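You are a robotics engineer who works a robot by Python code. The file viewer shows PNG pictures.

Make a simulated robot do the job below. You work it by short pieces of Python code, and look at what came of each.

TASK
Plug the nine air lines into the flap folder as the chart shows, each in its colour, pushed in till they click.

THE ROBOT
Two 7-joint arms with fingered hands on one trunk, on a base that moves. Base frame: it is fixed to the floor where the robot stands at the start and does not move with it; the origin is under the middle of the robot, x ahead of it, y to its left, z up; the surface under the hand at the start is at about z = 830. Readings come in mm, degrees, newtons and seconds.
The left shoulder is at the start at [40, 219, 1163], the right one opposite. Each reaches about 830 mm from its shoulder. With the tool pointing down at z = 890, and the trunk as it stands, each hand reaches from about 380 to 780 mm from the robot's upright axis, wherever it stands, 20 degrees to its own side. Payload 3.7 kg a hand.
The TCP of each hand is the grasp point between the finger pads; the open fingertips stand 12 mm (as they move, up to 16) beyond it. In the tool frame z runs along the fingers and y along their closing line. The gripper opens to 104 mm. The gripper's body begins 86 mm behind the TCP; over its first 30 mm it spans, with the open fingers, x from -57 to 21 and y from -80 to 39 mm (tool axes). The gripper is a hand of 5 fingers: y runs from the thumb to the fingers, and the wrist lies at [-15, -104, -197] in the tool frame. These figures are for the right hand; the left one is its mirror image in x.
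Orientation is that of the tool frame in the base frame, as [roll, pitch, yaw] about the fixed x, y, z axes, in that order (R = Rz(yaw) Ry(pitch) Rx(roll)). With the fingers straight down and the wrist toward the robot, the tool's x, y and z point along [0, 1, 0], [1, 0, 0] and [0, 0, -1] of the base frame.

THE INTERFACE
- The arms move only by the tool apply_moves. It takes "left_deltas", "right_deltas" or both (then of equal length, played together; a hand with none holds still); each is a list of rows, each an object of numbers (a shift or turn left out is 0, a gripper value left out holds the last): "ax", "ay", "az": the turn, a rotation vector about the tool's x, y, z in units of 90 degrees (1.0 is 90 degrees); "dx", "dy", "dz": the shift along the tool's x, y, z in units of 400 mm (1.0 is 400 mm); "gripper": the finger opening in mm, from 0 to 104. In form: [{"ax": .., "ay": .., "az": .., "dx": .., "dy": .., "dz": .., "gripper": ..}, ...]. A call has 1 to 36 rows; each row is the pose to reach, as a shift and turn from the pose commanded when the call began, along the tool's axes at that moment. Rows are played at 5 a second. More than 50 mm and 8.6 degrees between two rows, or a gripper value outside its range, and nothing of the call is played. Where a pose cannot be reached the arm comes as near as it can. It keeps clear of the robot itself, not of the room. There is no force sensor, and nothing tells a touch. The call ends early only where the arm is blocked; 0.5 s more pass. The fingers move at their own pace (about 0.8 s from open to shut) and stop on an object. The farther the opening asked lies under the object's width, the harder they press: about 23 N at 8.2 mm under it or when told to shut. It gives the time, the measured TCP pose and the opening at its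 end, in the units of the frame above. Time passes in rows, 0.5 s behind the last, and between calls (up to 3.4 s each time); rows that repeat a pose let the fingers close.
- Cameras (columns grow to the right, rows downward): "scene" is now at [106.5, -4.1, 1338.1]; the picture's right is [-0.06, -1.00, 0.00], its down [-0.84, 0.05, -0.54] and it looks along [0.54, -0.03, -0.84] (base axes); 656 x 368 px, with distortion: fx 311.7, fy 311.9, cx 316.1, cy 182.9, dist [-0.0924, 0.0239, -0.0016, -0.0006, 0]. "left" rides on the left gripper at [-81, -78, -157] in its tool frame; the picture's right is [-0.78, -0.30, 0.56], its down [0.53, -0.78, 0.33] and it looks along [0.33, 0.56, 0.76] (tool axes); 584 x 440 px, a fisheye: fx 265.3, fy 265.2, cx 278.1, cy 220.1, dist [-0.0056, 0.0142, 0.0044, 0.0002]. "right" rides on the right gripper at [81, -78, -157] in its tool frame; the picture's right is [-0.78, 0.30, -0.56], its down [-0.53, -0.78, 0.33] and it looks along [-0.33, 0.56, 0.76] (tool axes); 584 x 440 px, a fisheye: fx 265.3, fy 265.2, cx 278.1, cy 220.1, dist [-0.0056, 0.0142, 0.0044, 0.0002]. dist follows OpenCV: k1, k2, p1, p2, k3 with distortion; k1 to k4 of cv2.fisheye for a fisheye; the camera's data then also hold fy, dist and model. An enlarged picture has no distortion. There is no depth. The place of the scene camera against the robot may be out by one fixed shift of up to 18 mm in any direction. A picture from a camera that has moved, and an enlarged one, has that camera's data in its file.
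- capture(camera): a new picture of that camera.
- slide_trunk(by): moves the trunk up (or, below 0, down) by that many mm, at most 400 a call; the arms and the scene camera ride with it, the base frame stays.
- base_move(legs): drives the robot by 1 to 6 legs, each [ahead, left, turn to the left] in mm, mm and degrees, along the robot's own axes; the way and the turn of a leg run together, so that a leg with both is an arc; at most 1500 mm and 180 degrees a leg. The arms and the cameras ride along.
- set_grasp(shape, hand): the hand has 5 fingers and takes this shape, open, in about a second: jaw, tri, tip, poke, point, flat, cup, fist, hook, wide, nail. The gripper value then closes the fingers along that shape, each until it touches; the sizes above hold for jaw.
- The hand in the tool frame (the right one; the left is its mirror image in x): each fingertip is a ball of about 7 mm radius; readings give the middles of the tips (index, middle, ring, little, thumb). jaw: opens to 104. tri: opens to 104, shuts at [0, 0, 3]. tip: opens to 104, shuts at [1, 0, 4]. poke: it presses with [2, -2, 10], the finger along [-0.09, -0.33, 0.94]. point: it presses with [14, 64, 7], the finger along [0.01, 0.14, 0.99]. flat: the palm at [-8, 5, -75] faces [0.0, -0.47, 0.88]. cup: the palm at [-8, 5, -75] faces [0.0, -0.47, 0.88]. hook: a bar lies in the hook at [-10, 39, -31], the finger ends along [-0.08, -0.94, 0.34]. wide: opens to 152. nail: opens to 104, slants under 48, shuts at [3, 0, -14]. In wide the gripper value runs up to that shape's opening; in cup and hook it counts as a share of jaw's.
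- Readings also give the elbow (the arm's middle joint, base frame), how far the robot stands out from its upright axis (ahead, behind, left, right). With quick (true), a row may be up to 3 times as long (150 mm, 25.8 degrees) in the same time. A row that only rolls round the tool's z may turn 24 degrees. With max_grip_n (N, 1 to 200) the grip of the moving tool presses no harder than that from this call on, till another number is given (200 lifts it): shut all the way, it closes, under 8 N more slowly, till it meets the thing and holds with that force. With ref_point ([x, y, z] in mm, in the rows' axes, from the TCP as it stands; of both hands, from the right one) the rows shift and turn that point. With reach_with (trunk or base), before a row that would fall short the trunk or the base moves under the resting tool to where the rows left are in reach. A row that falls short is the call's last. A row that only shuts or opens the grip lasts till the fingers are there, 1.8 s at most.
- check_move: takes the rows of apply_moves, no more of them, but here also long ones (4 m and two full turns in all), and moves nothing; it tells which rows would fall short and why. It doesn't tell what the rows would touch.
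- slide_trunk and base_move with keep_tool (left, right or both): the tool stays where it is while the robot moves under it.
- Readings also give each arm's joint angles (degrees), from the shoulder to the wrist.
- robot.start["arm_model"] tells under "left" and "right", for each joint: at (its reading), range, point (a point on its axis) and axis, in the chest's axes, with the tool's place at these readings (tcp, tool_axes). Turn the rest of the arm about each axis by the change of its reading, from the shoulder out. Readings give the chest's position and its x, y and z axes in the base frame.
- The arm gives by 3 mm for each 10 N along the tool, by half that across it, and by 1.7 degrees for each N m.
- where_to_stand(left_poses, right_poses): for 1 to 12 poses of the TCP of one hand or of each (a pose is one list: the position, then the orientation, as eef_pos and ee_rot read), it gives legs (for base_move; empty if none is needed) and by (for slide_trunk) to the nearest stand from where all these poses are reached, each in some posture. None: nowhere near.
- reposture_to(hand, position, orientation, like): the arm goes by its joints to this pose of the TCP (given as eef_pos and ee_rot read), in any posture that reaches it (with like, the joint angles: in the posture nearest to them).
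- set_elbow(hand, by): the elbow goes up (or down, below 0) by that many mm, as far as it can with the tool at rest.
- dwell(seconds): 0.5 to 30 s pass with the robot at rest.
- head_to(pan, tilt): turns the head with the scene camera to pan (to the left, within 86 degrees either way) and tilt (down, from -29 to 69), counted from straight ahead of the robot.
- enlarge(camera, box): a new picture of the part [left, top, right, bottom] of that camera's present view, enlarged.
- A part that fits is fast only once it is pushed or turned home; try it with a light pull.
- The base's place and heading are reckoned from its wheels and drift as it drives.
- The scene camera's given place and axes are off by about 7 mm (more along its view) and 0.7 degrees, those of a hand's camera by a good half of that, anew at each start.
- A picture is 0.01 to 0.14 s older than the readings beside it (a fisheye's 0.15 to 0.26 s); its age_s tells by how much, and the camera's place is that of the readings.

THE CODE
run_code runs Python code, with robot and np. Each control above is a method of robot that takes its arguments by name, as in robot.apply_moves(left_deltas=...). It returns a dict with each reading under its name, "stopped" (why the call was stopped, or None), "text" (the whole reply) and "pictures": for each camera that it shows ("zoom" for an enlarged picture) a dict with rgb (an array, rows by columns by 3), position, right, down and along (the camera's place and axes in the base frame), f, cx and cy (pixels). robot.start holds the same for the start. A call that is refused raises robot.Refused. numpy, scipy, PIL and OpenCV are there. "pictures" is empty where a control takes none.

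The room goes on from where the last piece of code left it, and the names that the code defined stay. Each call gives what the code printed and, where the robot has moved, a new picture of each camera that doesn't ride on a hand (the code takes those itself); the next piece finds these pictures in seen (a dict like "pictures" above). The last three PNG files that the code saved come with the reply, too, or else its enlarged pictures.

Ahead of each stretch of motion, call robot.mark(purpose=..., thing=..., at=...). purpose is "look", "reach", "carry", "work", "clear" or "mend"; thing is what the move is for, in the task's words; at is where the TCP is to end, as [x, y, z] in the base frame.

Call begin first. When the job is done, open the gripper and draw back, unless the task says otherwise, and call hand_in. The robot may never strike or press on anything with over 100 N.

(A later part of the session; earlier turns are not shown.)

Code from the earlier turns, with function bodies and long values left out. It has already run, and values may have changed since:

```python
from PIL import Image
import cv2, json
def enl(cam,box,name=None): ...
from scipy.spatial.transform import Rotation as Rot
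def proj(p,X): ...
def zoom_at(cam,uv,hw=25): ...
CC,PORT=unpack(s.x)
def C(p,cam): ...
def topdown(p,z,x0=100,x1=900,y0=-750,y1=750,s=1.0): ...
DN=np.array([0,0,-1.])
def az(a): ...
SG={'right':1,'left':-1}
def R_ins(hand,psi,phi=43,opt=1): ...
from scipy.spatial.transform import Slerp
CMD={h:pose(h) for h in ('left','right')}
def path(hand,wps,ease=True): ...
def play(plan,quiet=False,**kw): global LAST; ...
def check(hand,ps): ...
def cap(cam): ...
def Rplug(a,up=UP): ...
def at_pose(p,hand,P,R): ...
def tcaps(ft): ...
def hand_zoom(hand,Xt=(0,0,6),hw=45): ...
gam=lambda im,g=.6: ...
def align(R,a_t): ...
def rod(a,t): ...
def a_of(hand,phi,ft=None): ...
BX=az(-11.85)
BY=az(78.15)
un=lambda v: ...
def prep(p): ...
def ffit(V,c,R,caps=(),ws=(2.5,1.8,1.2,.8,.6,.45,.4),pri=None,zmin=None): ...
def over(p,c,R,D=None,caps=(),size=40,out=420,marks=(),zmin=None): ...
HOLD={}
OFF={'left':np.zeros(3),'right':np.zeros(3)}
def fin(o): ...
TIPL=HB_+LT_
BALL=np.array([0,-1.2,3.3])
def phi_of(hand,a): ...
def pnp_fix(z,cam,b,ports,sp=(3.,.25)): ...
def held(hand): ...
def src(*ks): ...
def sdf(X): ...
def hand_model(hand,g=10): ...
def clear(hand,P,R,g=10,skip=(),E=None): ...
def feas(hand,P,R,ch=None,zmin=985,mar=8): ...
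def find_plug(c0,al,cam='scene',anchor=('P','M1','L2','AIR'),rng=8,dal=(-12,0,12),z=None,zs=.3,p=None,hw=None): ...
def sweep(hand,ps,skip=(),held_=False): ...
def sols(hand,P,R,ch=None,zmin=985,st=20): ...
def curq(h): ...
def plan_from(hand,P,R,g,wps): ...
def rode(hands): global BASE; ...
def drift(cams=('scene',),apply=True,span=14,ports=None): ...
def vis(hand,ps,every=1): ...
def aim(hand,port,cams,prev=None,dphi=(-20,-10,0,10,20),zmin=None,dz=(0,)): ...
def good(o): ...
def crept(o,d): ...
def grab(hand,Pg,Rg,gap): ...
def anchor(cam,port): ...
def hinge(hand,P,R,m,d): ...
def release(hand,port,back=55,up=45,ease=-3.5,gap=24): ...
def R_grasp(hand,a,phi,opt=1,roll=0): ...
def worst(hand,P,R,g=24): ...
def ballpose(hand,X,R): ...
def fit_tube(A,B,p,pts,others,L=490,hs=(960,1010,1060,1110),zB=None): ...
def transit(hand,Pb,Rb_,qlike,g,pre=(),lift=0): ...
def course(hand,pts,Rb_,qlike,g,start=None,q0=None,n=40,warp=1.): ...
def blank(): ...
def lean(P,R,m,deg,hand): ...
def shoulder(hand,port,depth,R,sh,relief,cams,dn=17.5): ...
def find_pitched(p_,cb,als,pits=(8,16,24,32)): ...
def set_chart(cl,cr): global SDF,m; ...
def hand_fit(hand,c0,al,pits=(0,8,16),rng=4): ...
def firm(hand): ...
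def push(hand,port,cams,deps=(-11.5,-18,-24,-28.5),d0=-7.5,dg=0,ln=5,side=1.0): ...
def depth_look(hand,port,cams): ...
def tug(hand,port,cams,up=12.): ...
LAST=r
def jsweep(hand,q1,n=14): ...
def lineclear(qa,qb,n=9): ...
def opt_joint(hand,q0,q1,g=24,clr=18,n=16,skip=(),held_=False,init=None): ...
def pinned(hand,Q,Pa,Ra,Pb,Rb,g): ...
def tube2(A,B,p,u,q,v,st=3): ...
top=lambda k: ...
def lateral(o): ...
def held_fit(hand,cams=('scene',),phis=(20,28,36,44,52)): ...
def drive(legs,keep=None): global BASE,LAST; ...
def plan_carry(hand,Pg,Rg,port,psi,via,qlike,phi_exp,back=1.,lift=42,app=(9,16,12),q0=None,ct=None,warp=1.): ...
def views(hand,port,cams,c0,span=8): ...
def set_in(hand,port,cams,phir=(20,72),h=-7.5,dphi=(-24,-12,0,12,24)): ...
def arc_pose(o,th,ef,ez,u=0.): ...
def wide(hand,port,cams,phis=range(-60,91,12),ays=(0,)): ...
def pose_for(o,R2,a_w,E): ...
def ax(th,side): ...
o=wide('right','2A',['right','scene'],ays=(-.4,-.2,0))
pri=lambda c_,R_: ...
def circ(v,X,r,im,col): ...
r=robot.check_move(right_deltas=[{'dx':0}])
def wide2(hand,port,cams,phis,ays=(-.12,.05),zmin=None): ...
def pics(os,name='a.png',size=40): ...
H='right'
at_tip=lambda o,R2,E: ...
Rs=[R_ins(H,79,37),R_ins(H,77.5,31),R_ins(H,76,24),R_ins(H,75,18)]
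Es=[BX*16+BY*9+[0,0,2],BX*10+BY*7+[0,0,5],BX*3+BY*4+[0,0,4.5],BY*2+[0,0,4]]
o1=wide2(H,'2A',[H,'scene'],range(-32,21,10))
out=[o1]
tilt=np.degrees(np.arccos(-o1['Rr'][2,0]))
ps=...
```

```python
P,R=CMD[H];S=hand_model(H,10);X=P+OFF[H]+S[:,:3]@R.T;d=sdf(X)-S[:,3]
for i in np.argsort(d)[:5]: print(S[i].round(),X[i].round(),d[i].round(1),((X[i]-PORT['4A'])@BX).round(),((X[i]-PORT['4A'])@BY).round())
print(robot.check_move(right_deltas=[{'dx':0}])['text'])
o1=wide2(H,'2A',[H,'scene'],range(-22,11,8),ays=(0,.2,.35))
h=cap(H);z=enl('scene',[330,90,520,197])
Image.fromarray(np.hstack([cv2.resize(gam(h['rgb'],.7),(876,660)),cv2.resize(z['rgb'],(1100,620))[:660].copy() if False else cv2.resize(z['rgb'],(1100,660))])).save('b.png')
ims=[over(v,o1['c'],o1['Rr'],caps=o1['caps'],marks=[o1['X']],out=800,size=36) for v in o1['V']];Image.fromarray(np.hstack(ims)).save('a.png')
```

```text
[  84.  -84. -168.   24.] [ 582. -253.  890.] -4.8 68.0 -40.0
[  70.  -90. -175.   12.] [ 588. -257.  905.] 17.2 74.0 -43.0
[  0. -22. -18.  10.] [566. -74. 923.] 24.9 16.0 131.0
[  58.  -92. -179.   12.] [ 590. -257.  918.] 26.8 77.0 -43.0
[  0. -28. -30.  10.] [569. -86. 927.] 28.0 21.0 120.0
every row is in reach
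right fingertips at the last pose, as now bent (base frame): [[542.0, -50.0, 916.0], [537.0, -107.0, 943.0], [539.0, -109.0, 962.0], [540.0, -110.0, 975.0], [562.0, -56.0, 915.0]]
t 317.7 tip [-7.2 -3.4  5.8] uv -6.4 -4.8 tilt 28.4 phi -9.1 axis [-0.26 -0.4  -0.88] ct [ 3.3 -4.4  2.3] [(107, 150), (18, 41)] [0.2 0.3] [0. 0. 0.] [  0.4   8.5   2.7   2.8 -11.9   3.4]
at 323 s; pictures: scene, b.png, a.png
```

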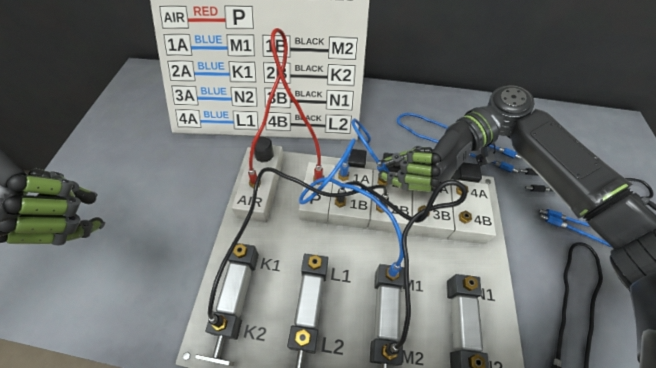

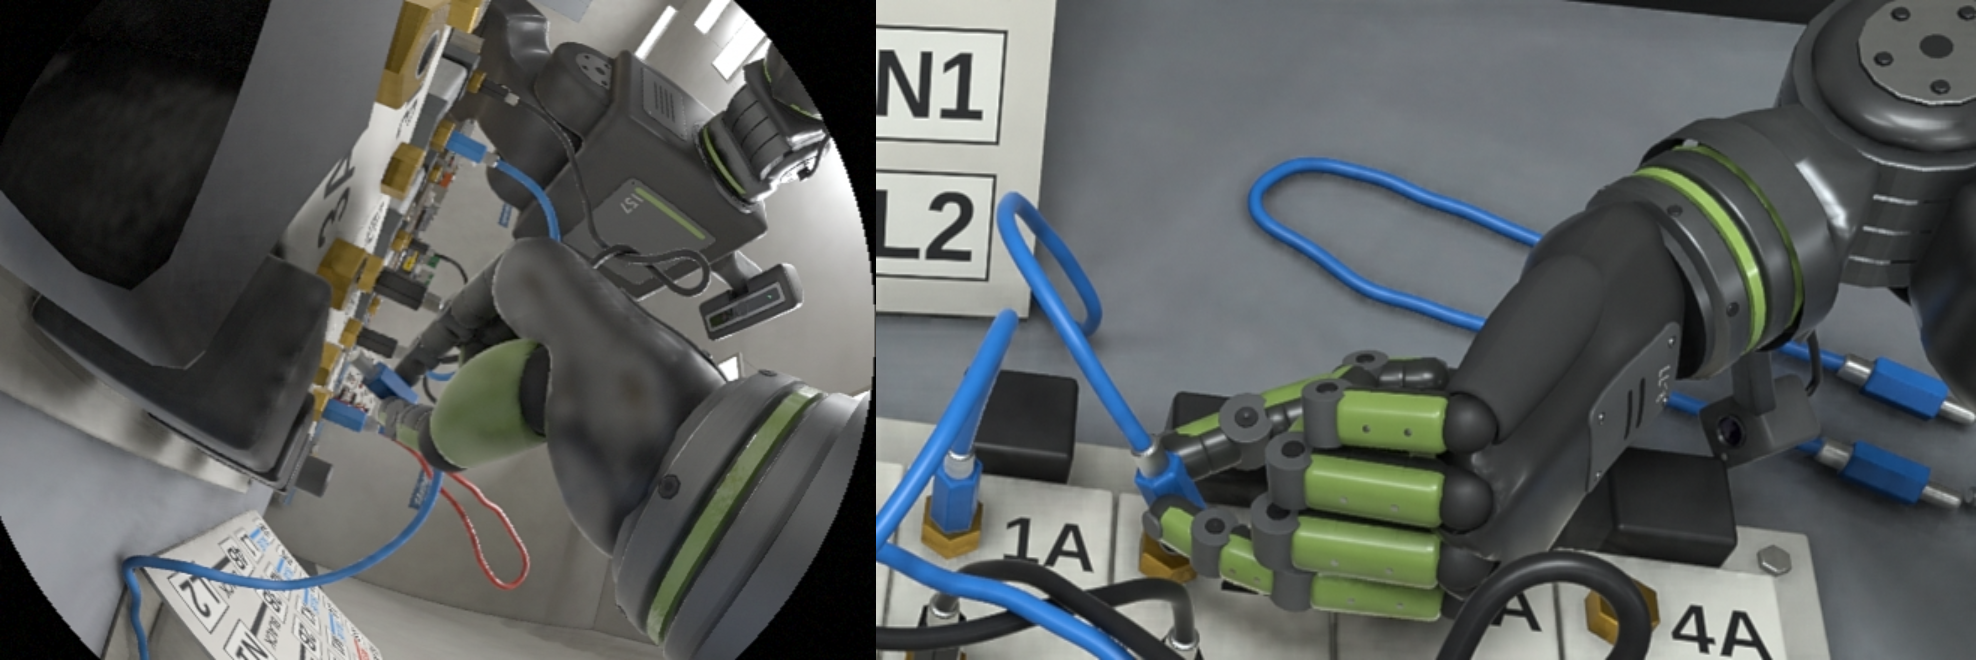

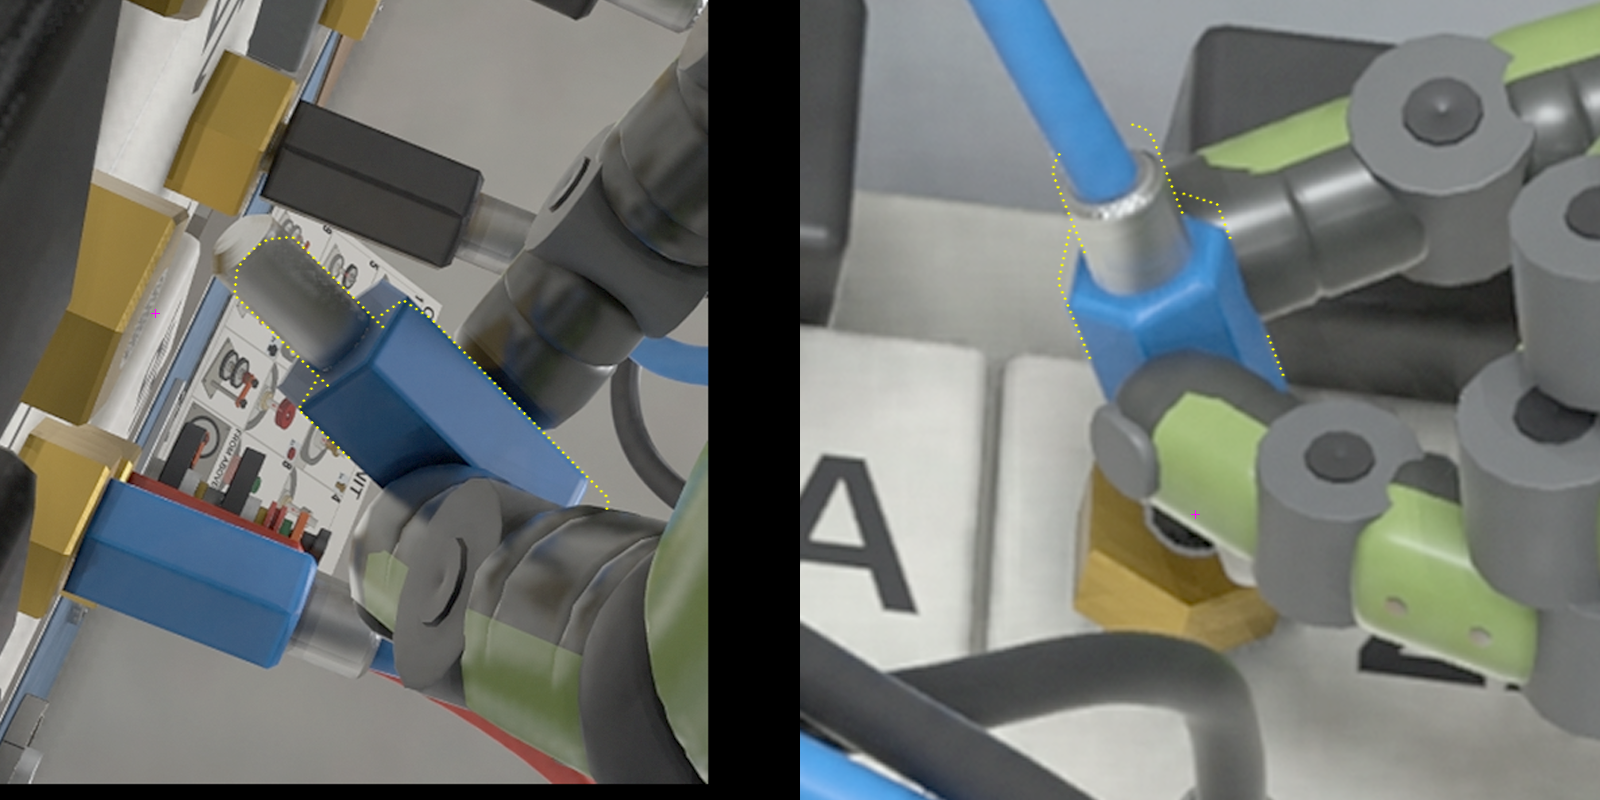

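```python
def refit(o,shifts=(0,2.5),c=None,Rr=None):
    c=o['c'] if c is None else c;Rr=o['Rr'] if Rr is None else Rr;res=[]
    for s_ in shifts:
      for d in(-4,0,4):
        for ro in(0,20,40): res.append(ffit(o['V'],c+Rr[:,0]*s_,rod(o['R'][:,1],np.radians(d))@Rr@rod(np.array([1.,0,0]),np.radians(ro)),o['caps'],ws=(1.5,1,.7,.5,.4,.4),zmin=o['zmin']))
    res.sort(key=lambda x:-x[2])
    for c,Rr,s_,cost in res[:4][::-1]:
        o.update(c=c,Rr=Rr,cost=cost);fin(o);print('tip',o['tip'].round(1),'uv',(o['tip']@BX).round(1),(o['tip']@BY).round(1),'axis',Rr[:,0].round(2),'phi %.1f'%o['phi'],o['ct'].round(1),cost,round(s_,1))
    return o
refit(o1,(2,4))
ims=[over(v,o1['c'],o1['Rr'],caps=o1['caps'],marks=[o1['X'],PORT['1A'],PORT['2B'],PORT['3A']],out=800,size=36) for v in o1['V']];Image.fromarray(np.hstack(ims)).save('a.png')
for psi in(62,66,70):
  for pit in(18,21,24):
    R2=R_ins(H,psi,pit);p=at_tip(o1,R2,np.array([0,0,-3.]));print(psi,pit,np.round(clear(H,p[0]+OFF[H],R2)[:3],1),(R2@o1['at']).round(2))
```

```text
tip [-8.  -4.5  3.3] uv -6.9 -6.1 axis [-0.26 -0.4  -0.88] phi -9.1 [ 6.1 -3.9  1.9] [(135, 159), (30, 41)] 165.3
tip [-8.  -4.4  3.3] uv -6.9 -6.0 axis [-0.26 -0.39 -0.88] phi -9.0 [ 6.1 -3.9  1.9] [(136, 159), (30, 40)] 166.1
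tip [-8.  -4.4  3.3] uv -7.0 -6.0 axis [-0.26 -0.39 -0.88] phi -9.0 [ 6.1 -3.9  1.9] [(137, 159), (30, 40)] 166.7
tip [-8.  -4.4  3.3] uv -7.0 -5.9 axis [-0.26 -0.39 -0.88] phi -9.0 [ 6.1 -3.9  2. ] [(137, 159), (30, 40)] 167.0
62 18 [-5.1  5.6  9.5] [-0.35 -0.32 -0.88]
62 21 [-1.4  4.5  8.4] [-0.37 -0.36 -0.86]
62 24 [1.1 3.6 7.6] [-0.39 -0.4  -0.83]
66 18 [-3.   8.6 12. ] [-0.32 -0.35 -0.88]
66 21 [-2.8  7.3 11. ] [-0.34 -0.39 -0.86]
66 24 [-0.   6.2 10.1] [-0.36 -0.43 -0.83]
70 18 [-7.1 11.7 13.9] [-0.3  -0.37 -0.88]
70 21 [-6.8 10.3 13.2] [-0.31 -0.41 -0.86]
70 24 [-3.4  9.  12.1] [-0.33 -0.45 -0.83]
at 323 s; pictures: a.png
```

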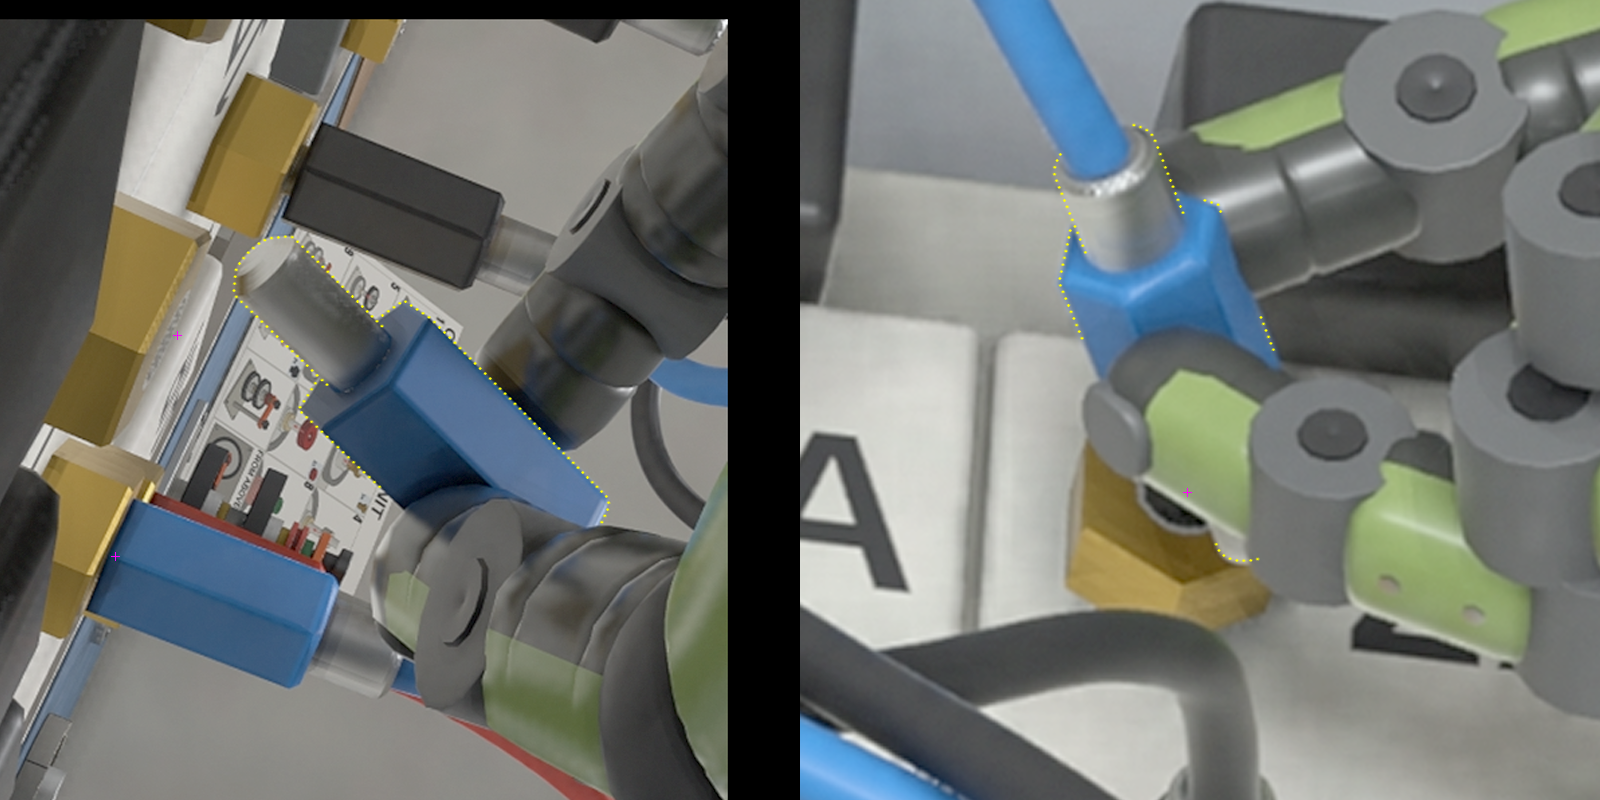

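```python
COR=np.array([0.1,-.7,1.0])   # tip relative to the true port minus the fitted value
def look(prev,zmin=None,dphi=(-10,-5,0,5),cams=None):
    hand=prev['hand'];P,R=CMD[hand];c0=P+OFF[hand]+R@prev['ct'];o=views(hand,prev['port'],cams or [hand,'scene'],c0);o['zmin']=zmin;c0=o['P']+R@prev['ct'];R0_=R@prev['R'].T@prev['Rr'];m=o['P']+R@o['ft'][[0,4]].mean(0);res=[]
    for d in dphi:
        Q=rod(R[:,1],np.radians(-SG[hand]*d))
        for s_ in(-2.5,0,2.5):
            for k in(-6,6): Q2=rod(R[:,2],np.radians(k))@Q;res.append(ffit(o['V'],m+Q2@(c0-m)+Q2@R0_[:,0]*s_,Q2@R0_,o['caps'],ws=(2.5,1.8,1.2,.7),zmin=zmin,pri=lambda c_,R_:(c_-c0)/6))
    res.sort(key=lambda x:-x[2])
    c,Rr,s_,cost=max([ffit(o['V'],c+Rr[:,0]*e,Rr@rod(np.array([1.,0,0]),np.radians(ro)),o['caps'],ws=(1.2,.8,.5,.4,.4),zmin=zmin) for c,Rr,_,_ in res[:3] for ro in(0,20,40) for e in(-2,0,2)],key=lambda x:x[2])
    o.update(c=c,Rr=Rr,cost=cost,c1=c,R1=Rr);fin(o);print('t',o['t'],'tip',o['tip'].round(1),'tilt %.1f phi %.1f'%(np.degrees(np.arccos(-Rr[2,0])),o['phi']),'axis',Rr[:,0].round(2),'ct',o['ct'].round(1),cost,np.round(o['q'],2),o['sh'].round(1),o['ft'][[0,4]].ravel());return o
R2=R_ins(H,67,24);ps=[at_tip(o1,R_ins(H,71,21),np.array([-4,-2,4.])-COR),at_tip(o1,R2,np.array([0,.5,3.8])-COR)]
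t=check(H,ps);print(t)
if 'every row' in t:
    robot.mark(purpose='carry',thing='blue air line plug into port 2A',at=list(ps[-1][0]))
    play({H:ps});o2=look(o1);pics([o2],size=32)
```

```text
every row is in reach
right 
right t 324.4 pos [560.4 -46.7 914.2] err [ 2.11  0.09 -0.13] rot err 0.37 gap 9.4 q [  37.   50.  -43.   89.  131.  -82. -161.] elbow [313.2, -355.1, 1013.3] chest z 1173.3
t 324.4 tip [-1.8 -1.4  4.6] tilt 40.0 phi -15.6 axis [-0.35 -0.54 -0.77] ct [ 6.2 -3.1  1.9] [(140, 167), (29, 38)] [0.55 0.3 ] [-1.1 -0.   0.2] [  0.9   9.3   2.1   1.2 -12.5   3.8]
at 324 s; pictures: scene, a.png
```

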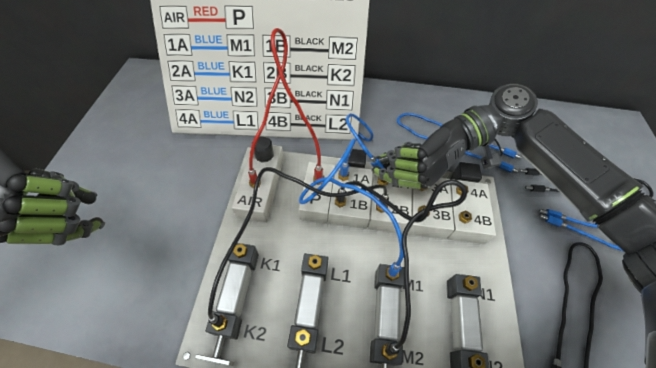

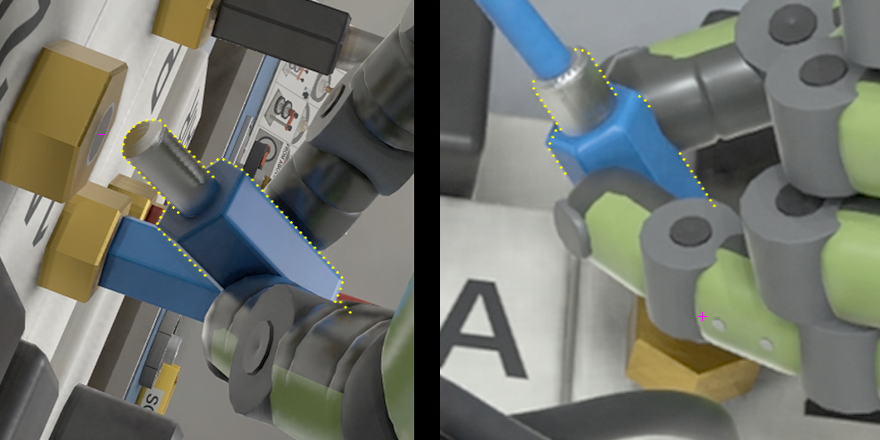

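```python
o3=look(o2,dphi=(-24,-16,-8,0));pics([o3],size=32);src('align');print(robot.check_move(right_deltas=[{'dx':0}])['text'])
```

```text
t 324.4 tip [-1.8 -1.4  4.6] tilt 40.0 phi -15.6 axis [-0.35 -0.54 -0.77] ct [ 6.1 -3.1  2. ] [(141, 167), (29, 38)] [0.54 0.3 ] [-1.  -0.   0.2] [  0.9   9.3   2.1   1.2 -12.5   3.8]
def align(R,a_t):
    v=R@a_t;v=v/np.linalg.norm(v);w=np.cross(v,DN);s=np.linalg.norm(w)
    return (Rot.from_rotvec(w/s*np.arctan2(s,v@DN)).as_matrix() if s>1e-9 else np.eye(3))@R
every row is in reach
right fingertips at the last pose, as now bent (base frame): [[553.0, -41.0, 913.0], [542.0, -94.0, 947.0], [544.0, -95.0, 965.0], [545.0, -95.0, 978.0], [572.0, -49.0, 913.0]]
at 324 s; pictures: scene, a.png
```

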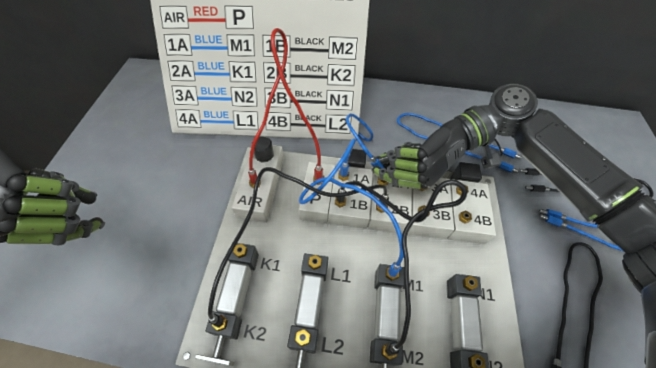

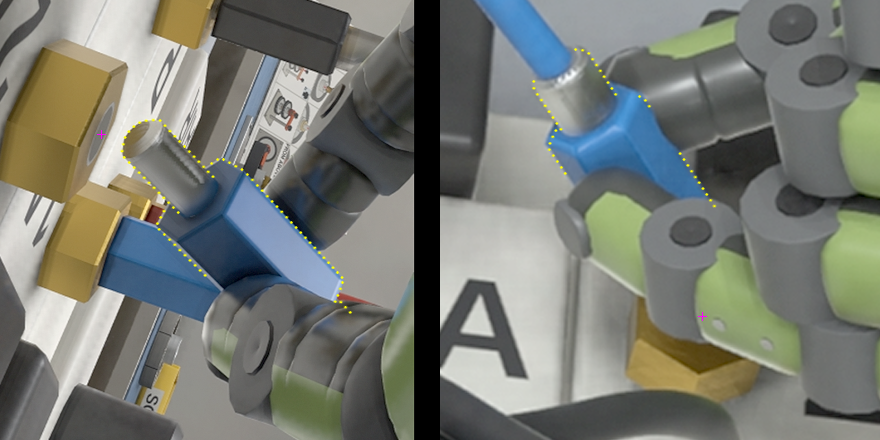

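```python
R=CMD[H][1];f=un(-o3['Rr'][:,0]*[1,1,0]);oc=crept(o3,-2.5)
ps=[at_tip(oc,R,f*1.2+[0,0,2.4]),at_tip(oc,R,f*.8+[0,0,0]),at_tip(oc,R,f*-.2+[0,0,-2.6])]
print([np.round(clear(H,p[0]+OFF[H],p[1])[:3],1) for p in ps])
robot.mark(purpose='work',thing='blue air line plug into port 2A',at=list(ps[-1][0]))
play({H:ps});o4=look(o3,zmin=PORT['2A'][2],dphi=(-10,-5,0,4));out=[o4]
def erect_rows(o,psi,pit,n=6,press=2.2,over_=3,deep=(-5,-7.5)):
    hand=o['hand'];R0_=CMD[hand][1];a0=o['Rr'][:,0];ay=o['at'][1]*.6;Rf=align(R_ins(hand,psi,pit),un(a_of(hand,pit)*np.sqrt(1-ay*ay)+[0,ay,0]));sl=Slerp([0,1],Rot.from_matrix([R0_,Rf]))
    w=np.cross(a0,DN);th=np.arcsin(np.linalg.norm(w));w=un(w);ps=[]
    for i in range(1,n+1):
        t=i/n;a=rod(w,(th+np.radians(over_))*t)@a0;ps.append(pose_for(o,sl(t).as_matrix(),a,np.array([0,0,-.7-1.3*t])+a*press))
    return ps+[pose_for(o,Rf,a,np.array([0,0,d])) for d in deep]
if held(H) and o4['tip'][2]<1.2 and np.linalg.norm(o4['tip'][:2])<2.8:
    ps=erect_rows(o4,70,25);t=check(H,ps);print(t,[round(clear(H,p[0]+OFF[H],p[1])[0],1) for p in ps])
    if 'every row' in t:
        play({H:ps});o5=depth_look(H,'2A',[H,'scene']);out.append(o5)
pics(out,size=32)
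```

```text
[array([-3.6,  5.6,  8.8]), array([-5. ,  5.1,  8.1]), array([-5.9,  5.1,  8. ])]
right t 325.5 pos [562.6 -43.  908.2] err [2.24 1.57 1.99] rot err 0.50 gap 9.5 q [  37.   50.  -43.   88.  130.  -82. -162.] elbow [315.1, -351.9, 1011.5] chest z 1173.4
t 325.5 tip [1.2 1.5 1.8] tilt 44.1 phi -19.9 axis [-0.35 -0.6  -0.72] ct [ 4.6 -2.3  3.1] [(122, 148), (31, 36)] [0.39 0.3 ] [-0.   0.4  3.2] [  0.6  10.    3.   -0.4 -11.2   1.6]
at 325 s; pictures: scene, a.png
```

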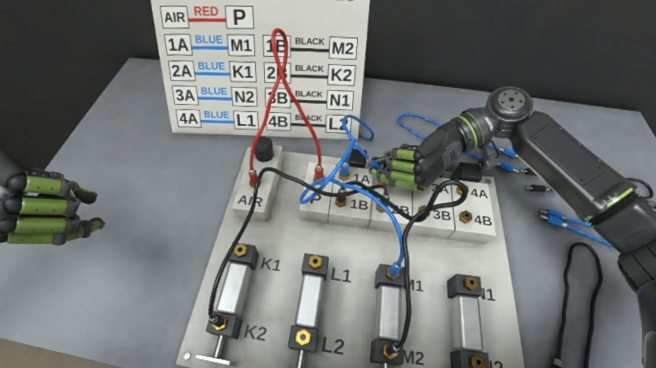

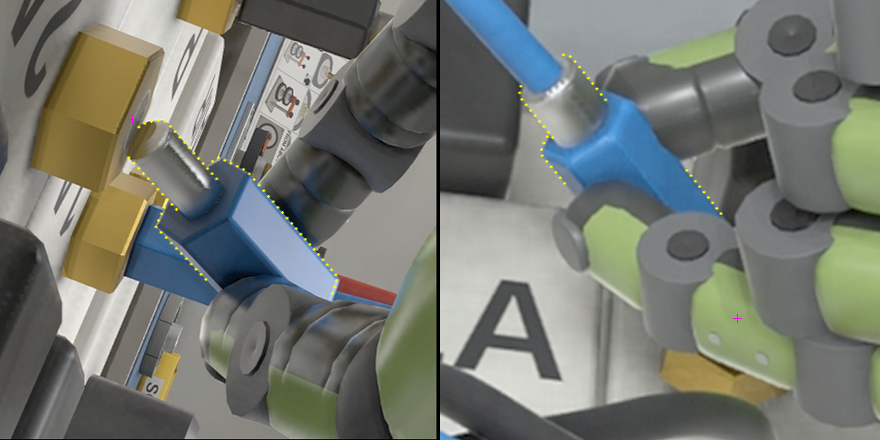

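```python
o4b=dict(o4);o4b['sh']=np.array([-.7,.1,.8])
ps=erect_rows(o4b,70,25,n=7,press=1.8);t=check(H,ps);print(t,[round(clear(H,p[0]+OFF[H],p[1])[0],1) for p in ps]);print(np.array([p[0] for p in ps]).round(1),CMD[H][0].round(1))
if 'every row' in t:
    robot.mark(purpose='work',thing='blue air line plug into port 2A',at=list(ps[-1][0]))
    play({H:ps[:4]});o5=look(o4,zmin=PORT['2A'][2],dphi=(0,10,18,26));out=[o5]
    if held(H) and o5['tip'][2]<2 and np.linalg.norm(o5['tip'][:2])<3.2:
        play({H:ps[4:]});o6=depth_look(H,'2A',[H,'scene']);out.append(o6)
    pics(out,size=32)
```

```text
every row is in reach
right  [np.float64(-1.2), np.float64(2.2), np.float64(5.6), np.float64(9.0), np.float64(12.2), np.float64(15.2), np.float64(18.1), np.float64(17.5), np.float64(16.2)]
[[557.9 -49.1 906.9]
 [556.5 -51.5 908.6]
 [555.  -54.1 909.9]
 [553.4 -56.9 910.9]
 [551.8 -59.7 911.5]
 [550.1 -62.7 911.8]
 [548.4 -65.6 911.6]
 [548.3 -65.7 910.4]
 [548.3 -65.7 907.9]] [560.4 -44.6 906.2]
right t 326.8 pos [555.  -58.4 912.6] err [ 1.59 -1.51  1.67] rot err 0.51 gap 8.8 q [  37.   52.  -42.   89.  130.  -84. -163.] elbow [311.7, -361.6, 1017.1] chest z 1173.3
t 326.8 tip [ -7.5 -11.2   1.7] tilt 40.4 phi -15.1 axis [-0.38 -0.53 -0.76] ct [ 6.4 -2.7  1.8] [(126, 144), (22, 32)] [0.52 0.3 ] [-0.8  0.   0.6] [  1.5   8.8   2.4   3.3 -10.3   1.7]
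at 327 s; pictures: scene, a.png
```

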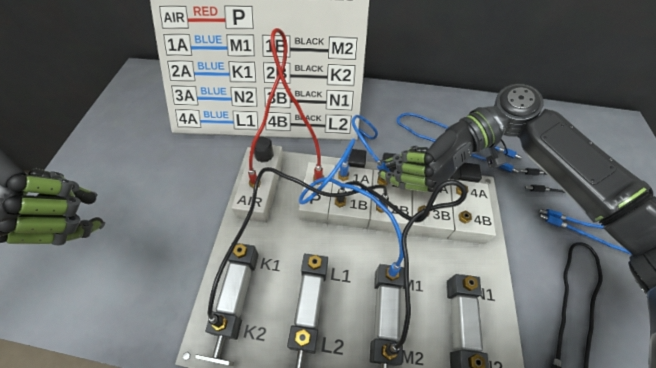

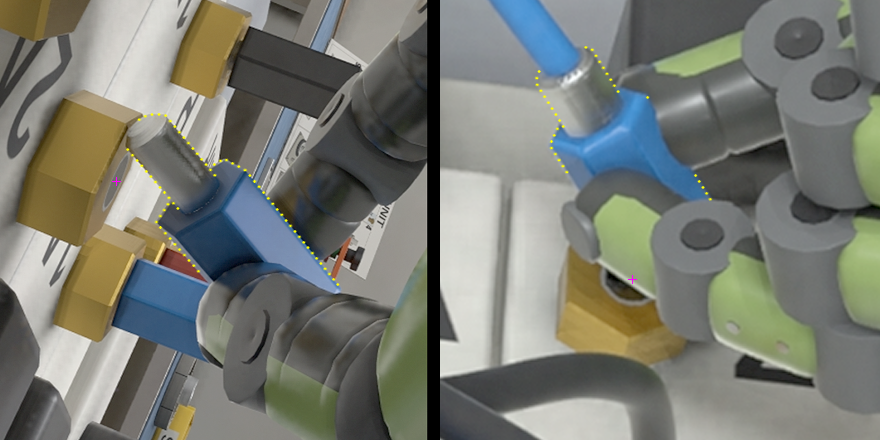

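```python
o5=look(o5,dphi=(-8,-4,0,4));print(o5['at'].round(2))
def R_roll(hand,psi,pit,ay): return align(R_ins(hand,psi,pit),un(a_of(hand,pit)*np.sqrt(1-ay*ay)+[0,ay,0]))
for psi in(62,66,70):
  for pit in(20,23,26):
    row=[]
    for ay in(.1,.18):
        R2=R_roll(H,psi,pit,ay);p=at_tip(o5,R2,np.array([-1,-2,-3.]));row+=[np.round(clear(H,p[0]+OFF[H],R2)[:3],1),(R2@o5['at']).round(2),check(H,path(H,[(p[0],R2,0)]))[:9]]
    print(psi,pit,*row)
pics([o5],size=32)
```

```text
t 326.8 tip [-10.  -14.7   8.1] tilt 53.0 phi -27.7 axis [-0.48 -0.64 -0.6 ] ct [ 4.6 -3.   0.5] [(93, 140), (12, 46)] [0.56 0.3 ] [-0.8  0.   0.6] [  1.5   8.8   2.4   3.3 -10.3   1.7]
[ 0.86  0.23 -0.45]
62 20 [-5.5  2.7  6.2] [-0.48 -0.56 -0.67] every row [-4.   0.9  5.8] [-0.43 -0.58 -0.69] every row
62 23 [-3.4  2.   4.8] [-0.5  -0.59 -0.64] every row [ 0.2 -0.   4.1] [-0.46 -0.61 -0.65] every row
62 26 [1.2 1.6 3.4] [-0.52 -0.61 -0.6 ] every row [ 5.9 -0.8  2.6] [-0.48 -0.64 -0.61] every row
66 20 [-8.4  4.9  8.8] [-0.44 -0.59 -0.67] every row [-6.2  3.3  8.1] [-0.39 -0.61 -0.69] every row
66 23 [-5.6  4.   7.2] [-0.46 -0.62 -0.64] every row [-1.2  2.1  6.6] [-0.41 -0.64 -0.65] every row
66 26 [-0.4  3.3  5.7] [-0.48 -0.65 -0.6 ] every row [5.2 1.1 4.9] [-0.43 -0.67 -0.61] every row
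70 20 [-11.    7.4  11.4] [-0.4  -0.62 -0.67] every row [-8.8  5.8 10.6] [-0.35 -0.64 -0.69] every row
70 23 [-8.   6.3  9.7] [-0.41 -0.65 -0.64] every row [-3.5  4.5  9. ] [-0.37 -0.67 -0.65] every row
70 26 [-2.3  5.3  8.1] [-0.43 -0.68 -0.6 ] every row [3.2 3.2 7.4] [-0.38 -0.7  -0.61] every row
at 333 s; pictures: scene, a.png
```

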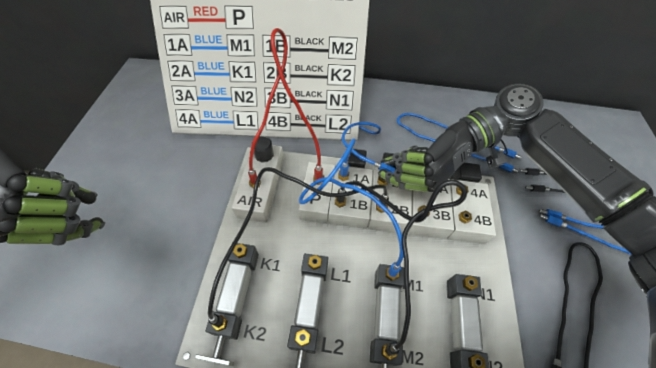

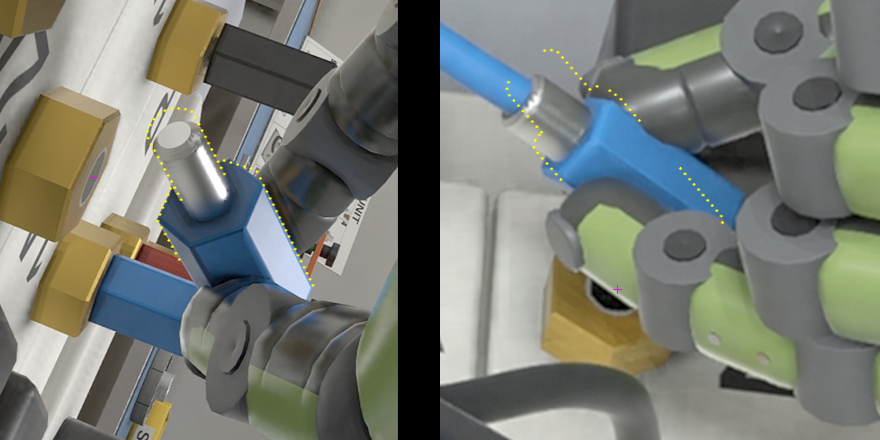

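```python
for X in([500,-305,830],[540,-310,830],[620,-290,830]):
  for al in(-110,-130,-150,-170):
    row=[]
    for phi in(30,40):
        Rg=R_grasp(H,az(al),phi);Pg=ballpose(H,X,Rg);sol=feas(H,Pg,Rg,zmin=960,mar=6);row.append((len(sol),np.round(clear(H,Pg+OFF[H],Rg,24)[::2],0).tolist()))
    print(X,al,row)
Rg=R_grasp(H,az(-150),38);Pg=ballpose(H,[510,-305,830],Rg);sols(H,Pg,Rg,zmin=950)
Ra=R_ins(H,30,40);print();sols(H,[650,-330,950],Ra,zmin=950)
s=cap('scene');Image.fromarray(topdown(C(s,'scene'),826,150,900,-700,150,.8)).save('a.png')
```

```text
[500, -305, 830] -110 [(7, [-12.0, 151.0]), (5, [-16.0, 144.0])]
[500, -305, 830] -130 [(11, [-13.0, 164.0]), (11, [-23.0, 161.0])]
[500, -305, 830] -150 [(14, [-4.0, 190.0]), (10, [-12.0, 190.0])]
[500, -305, 830] -170 [(14, [15.0, 205.0]), (6, [8.0, 205.0])]
[540, -310, 830] -110 [(16, [-13.0, 162.0]), (9, [-23.0, 157.0])]
[540, -310, 830] -130 [(9, [-13.0, 181.0]), (8, [-16.0, 179.0])]
[540, -310, 830] -150 [(10, [4.0, 209.0]), (0, [4.0, 209.0])]
[540, -310, 830] -170 [(12, [15.0, 215.0]), (0, [8.0, 216.0])]
[620, -290, 830] -110 [(0, [8.0, 181.0]), (0, [6.0, 178.0])]
[620, -290, 830] -130 [(0, [8.0, 208.0]), (0, [6.0, 210.0])]
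[620, -290, 830] -150 [(0, [8.0, 217.0]), (0, [6.0, 218.0])]
[620, -290, 830] -170 [(0, [8.0, 227.0]), (0, [6.0, 230.0])]
   [  82.   38. -128.   44.  135. -106. -111.] [ 426. -304. 1128.]
   [  84.    7.  135.   44. -139. -105. -147.] [ 483. -170. 1129.]
   [  82.   38. -128.   44.  -45.  106.   69.] [ 426. -304. 1128.]
   [ 84.   7. 135.  44.  41. 105.  33.] [ 483. -170. 1129.]

   [  43.   55.  -14.   56.  109. -100. -147.] [ 313. -375. 1048.]
   [  50.   63.  -38.   56.  127.  -91. -151.] [ 302. -395. 1085.]
   [  68.   68.  -72.   56.  144.  -84. -158.] [ 302. -405. 1127.]
   [ 43.  55. -14.  56. -71. 100.  33.] [ 313. -375. 1048.]
   [ 50.  63. -38.  56. -53.  91.  29.] [ 302. -395. 1085.]
   [ 68.  68. -72.  56. -36.  84.  22.] [ 302. -405. 1127.]
   [  91.   67. -112.   56.  -17.   80.   13.] [ 311. -405. 1169.]
at 335 s; pictures: a.png
```

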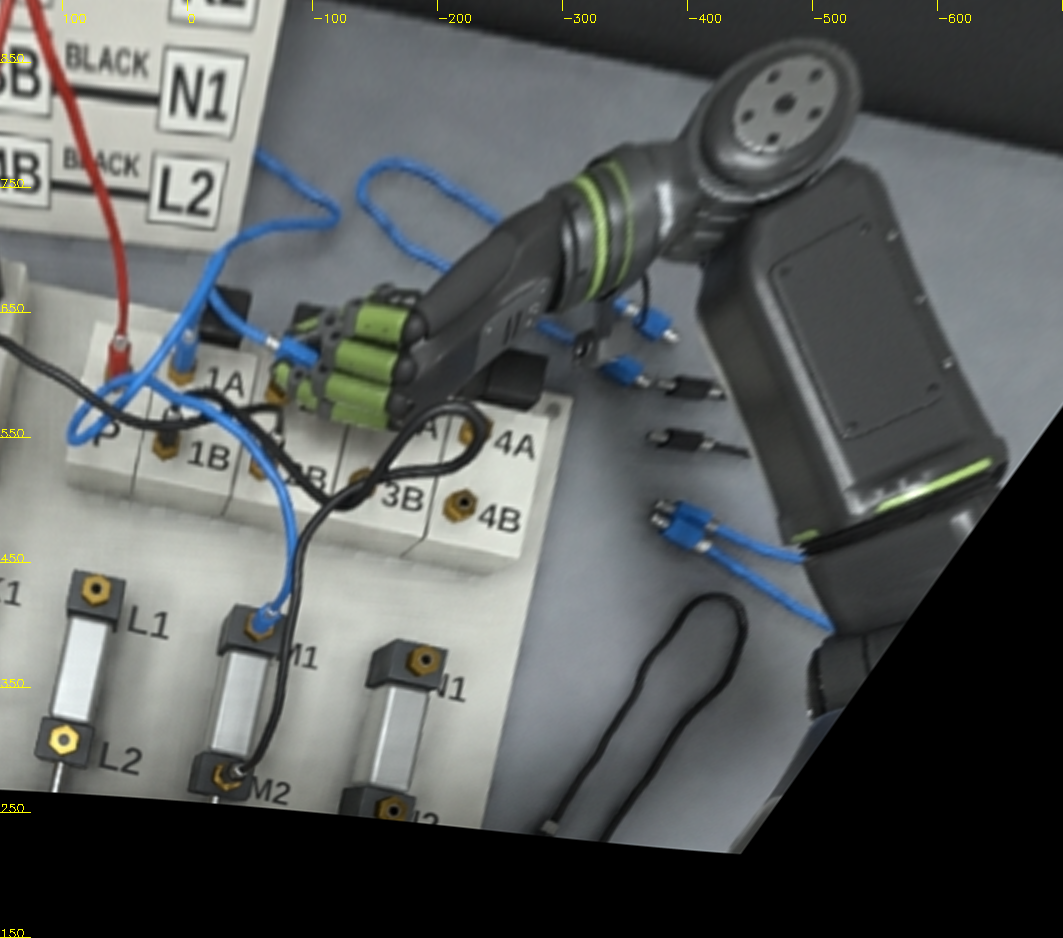

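```python
HOLD[H]=(np.array([5,-3,1.]),a_of(H,-40))
P,R=CMD[H];Ra=R_ins(H,30,36)
wps=[(P+[2,-4,14],R,0,14)]+course(H,[[590,-135,950],[635,-260,955],[640,-380,945]],Ra,[50,63,-38,56,127,-91,-151],0,start=(P+[2,-4,14],R))
wps=[wps[0]]+[w+(30,) for w in wps[1:]]
ps=path(H,wps);t=check(H,ps);print(len(ps),t);sweep(H,ps,held_=True)
if 'every row' in t:
    robot.mark(purpose='mend',thing='blue air line, out from behind the chart',at=list(ps[-1][0]))
    play({H:ps});print(LAST['right_fingertips'])
    s=cap('scene');Image.fromarray(s['rgb']).resize((1312,736),Image.LANCZOS).save('a.png');Image.fromarray(cap(H)['rgb']).resize((876,660),Image.LANCZOS).save('b.png')
```

```text
q [  38.   51.  -41.   89.  130.  -86. -161.] -> [  52.   60.  -35.   40.  124. -100. -162.]
13 every row is in reach
right 
hard  19 45 52 58 63 67 68 71 78 90 99 99 99
plugs 24 48 74 99 99 99 99 99 99 99 99 99 99
arch  25 50 77 99 99 99 99 99 99 99 99 99 99
tips  32 52 78 99 99 99 99 99 99 99 99 99 99
right t 339.1 pos [ 641.2 -380.4  944.9] err [ 1.2 -0.4 -0.1] rot err 0.27 gap 10.6 q [  51.   61.  -34.   42.  124. -100. -162.] elbow [313.5, -392.2, 1085.4] chest z 1177.3
[[1.5, 8.8, 2.4], [-8.2, -1.9, -59.6], [-26.2, -4.0, -66.2], [-37.4, -5.3, -71.1], [0.3, -11.3, 2.0]]
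at 339 s; pictures: scene, a.png, b.png
```

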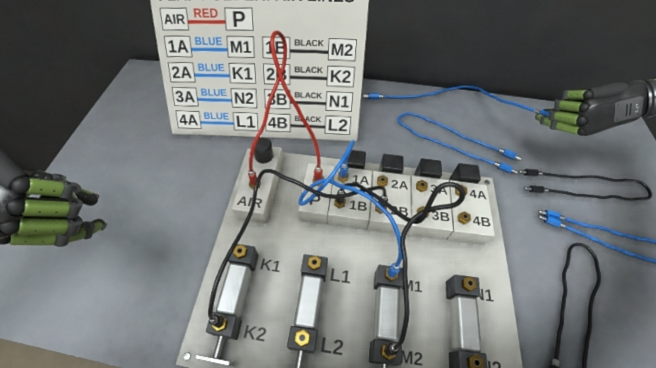

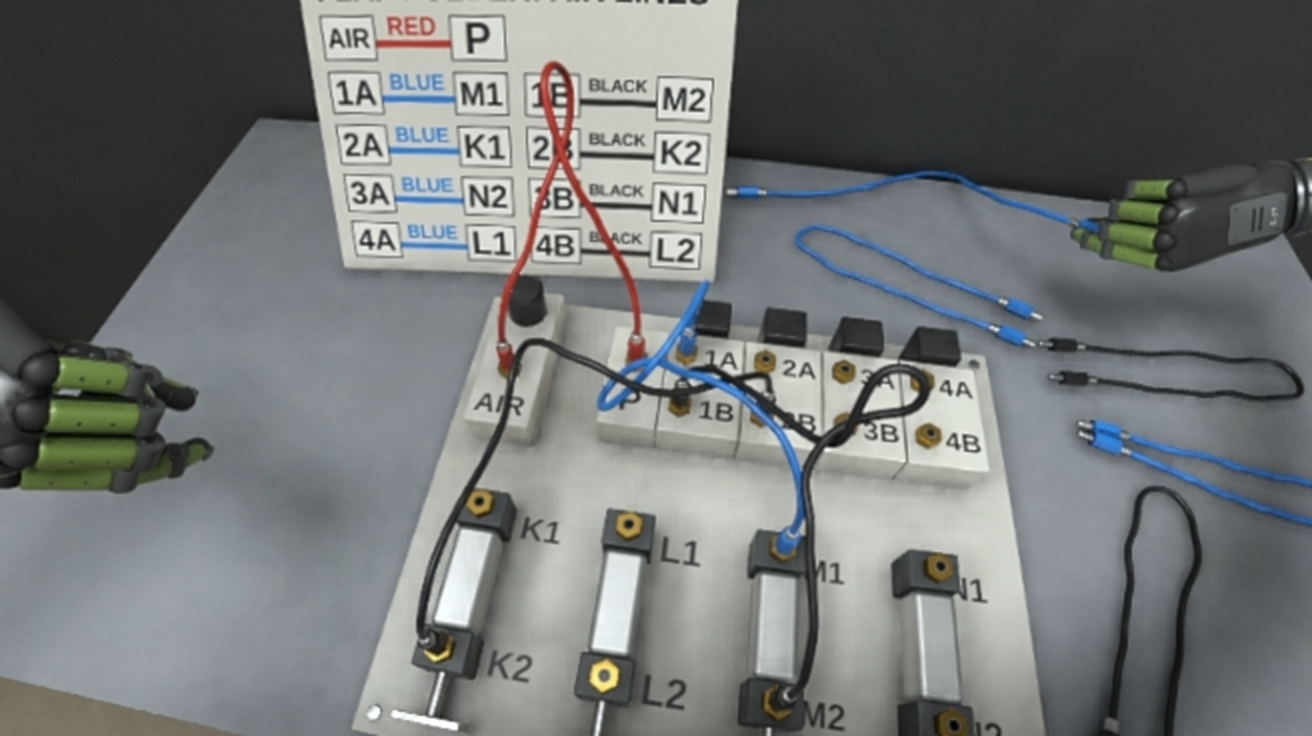

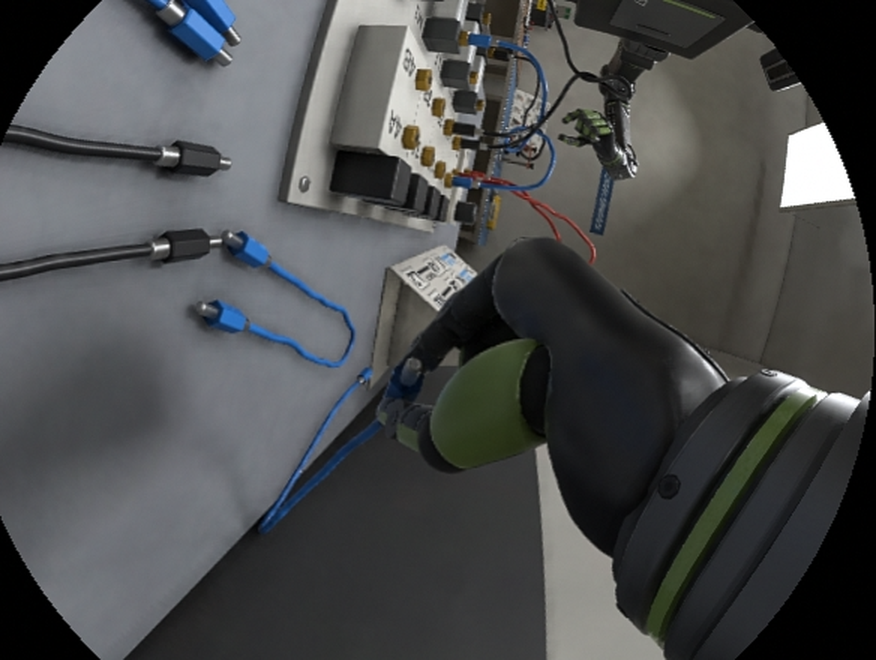

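```python
def in_air(hand,cams,phis,ays=(-.2,0,.2),anchor=('4A','4B','N1','L1')):
    P,R=CMD[hand];P=P+OFF[hand];ft=np.array(LAST[hand+'_fingertips']);caps=[(P+R@a,P+R@b,r_) for a,b,r_ in tcaps(ft)];M=P+R@ft[[0,4]].mean(0);V=[]
    for cam in cams:
        if cam==hand: V.append(prep(C(at_pose(hand_zoom(hand,(0,0,6),45),hand,P,R),hand)))
        else: b=cap(cam);V.append(prep(pnp_fix(zoom_at(cam,proj(C(b,cam),M),45),cam,b,anchor)))
    pri=lambda c_,R_:np.r_[np.cross(c_-M,R_[:,0])/3,((c_-M)@R_[:,0]-2)/6]
    res=sorted([ffit(V,M+a*i,Rplug(a,R[:,1]),caps,ws=(3,2,1.3,.8),pri=pri) for a in[R@un(a_of(hand,f)+[0,y,0]) for f in phis for y in ays] for i in(0,5)],key=lambda x:-x[2])
    c,Rr,s_,cost=max([ffit(V,c,Rr@rod(np.array([1.,0,0]),np.radians(ro)),caps,ws=(1,.7,.5,.4,.4),pri=pri) for c,Rr,_,_ in res[:3] for ro in(0,20,40)],key=lambda x:x[2])
    ct,at=R.T@(c-P),R.T@Rr[:,0];print('held',ct.round(1),at.round(2),'phi %.1f'%phi_of(hand,at),'world',Rr[:,0].round(2),cost);return ct,at,np.hstack([over(v,c,Rr,caps=caps,out=440,size=36) for v in V])
ct,at,im=in_air(H,[H,'scene'],(-70,-58,-46,-34));Image.fromarray(im).save('a.png')
s=cap('scene');Image.fromarray(topdown(C(s,'scene'),826,150,950,-750,150,.9)).save('b.png')
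```

```text
scene tied to ['4A', '4B', 'N1', 'L1'] [-0.32  0.06 -0.18 -0.01 -0.04 -0.01]
held [ 2.7 -1.9 -3.9] [ 0.39 -0.03 -0.92] phi -67.2 world [-0.83 -0.51  0.23] [(76, 127), (29, 79)]
at 339 s; pictures: a.png, b.png
```

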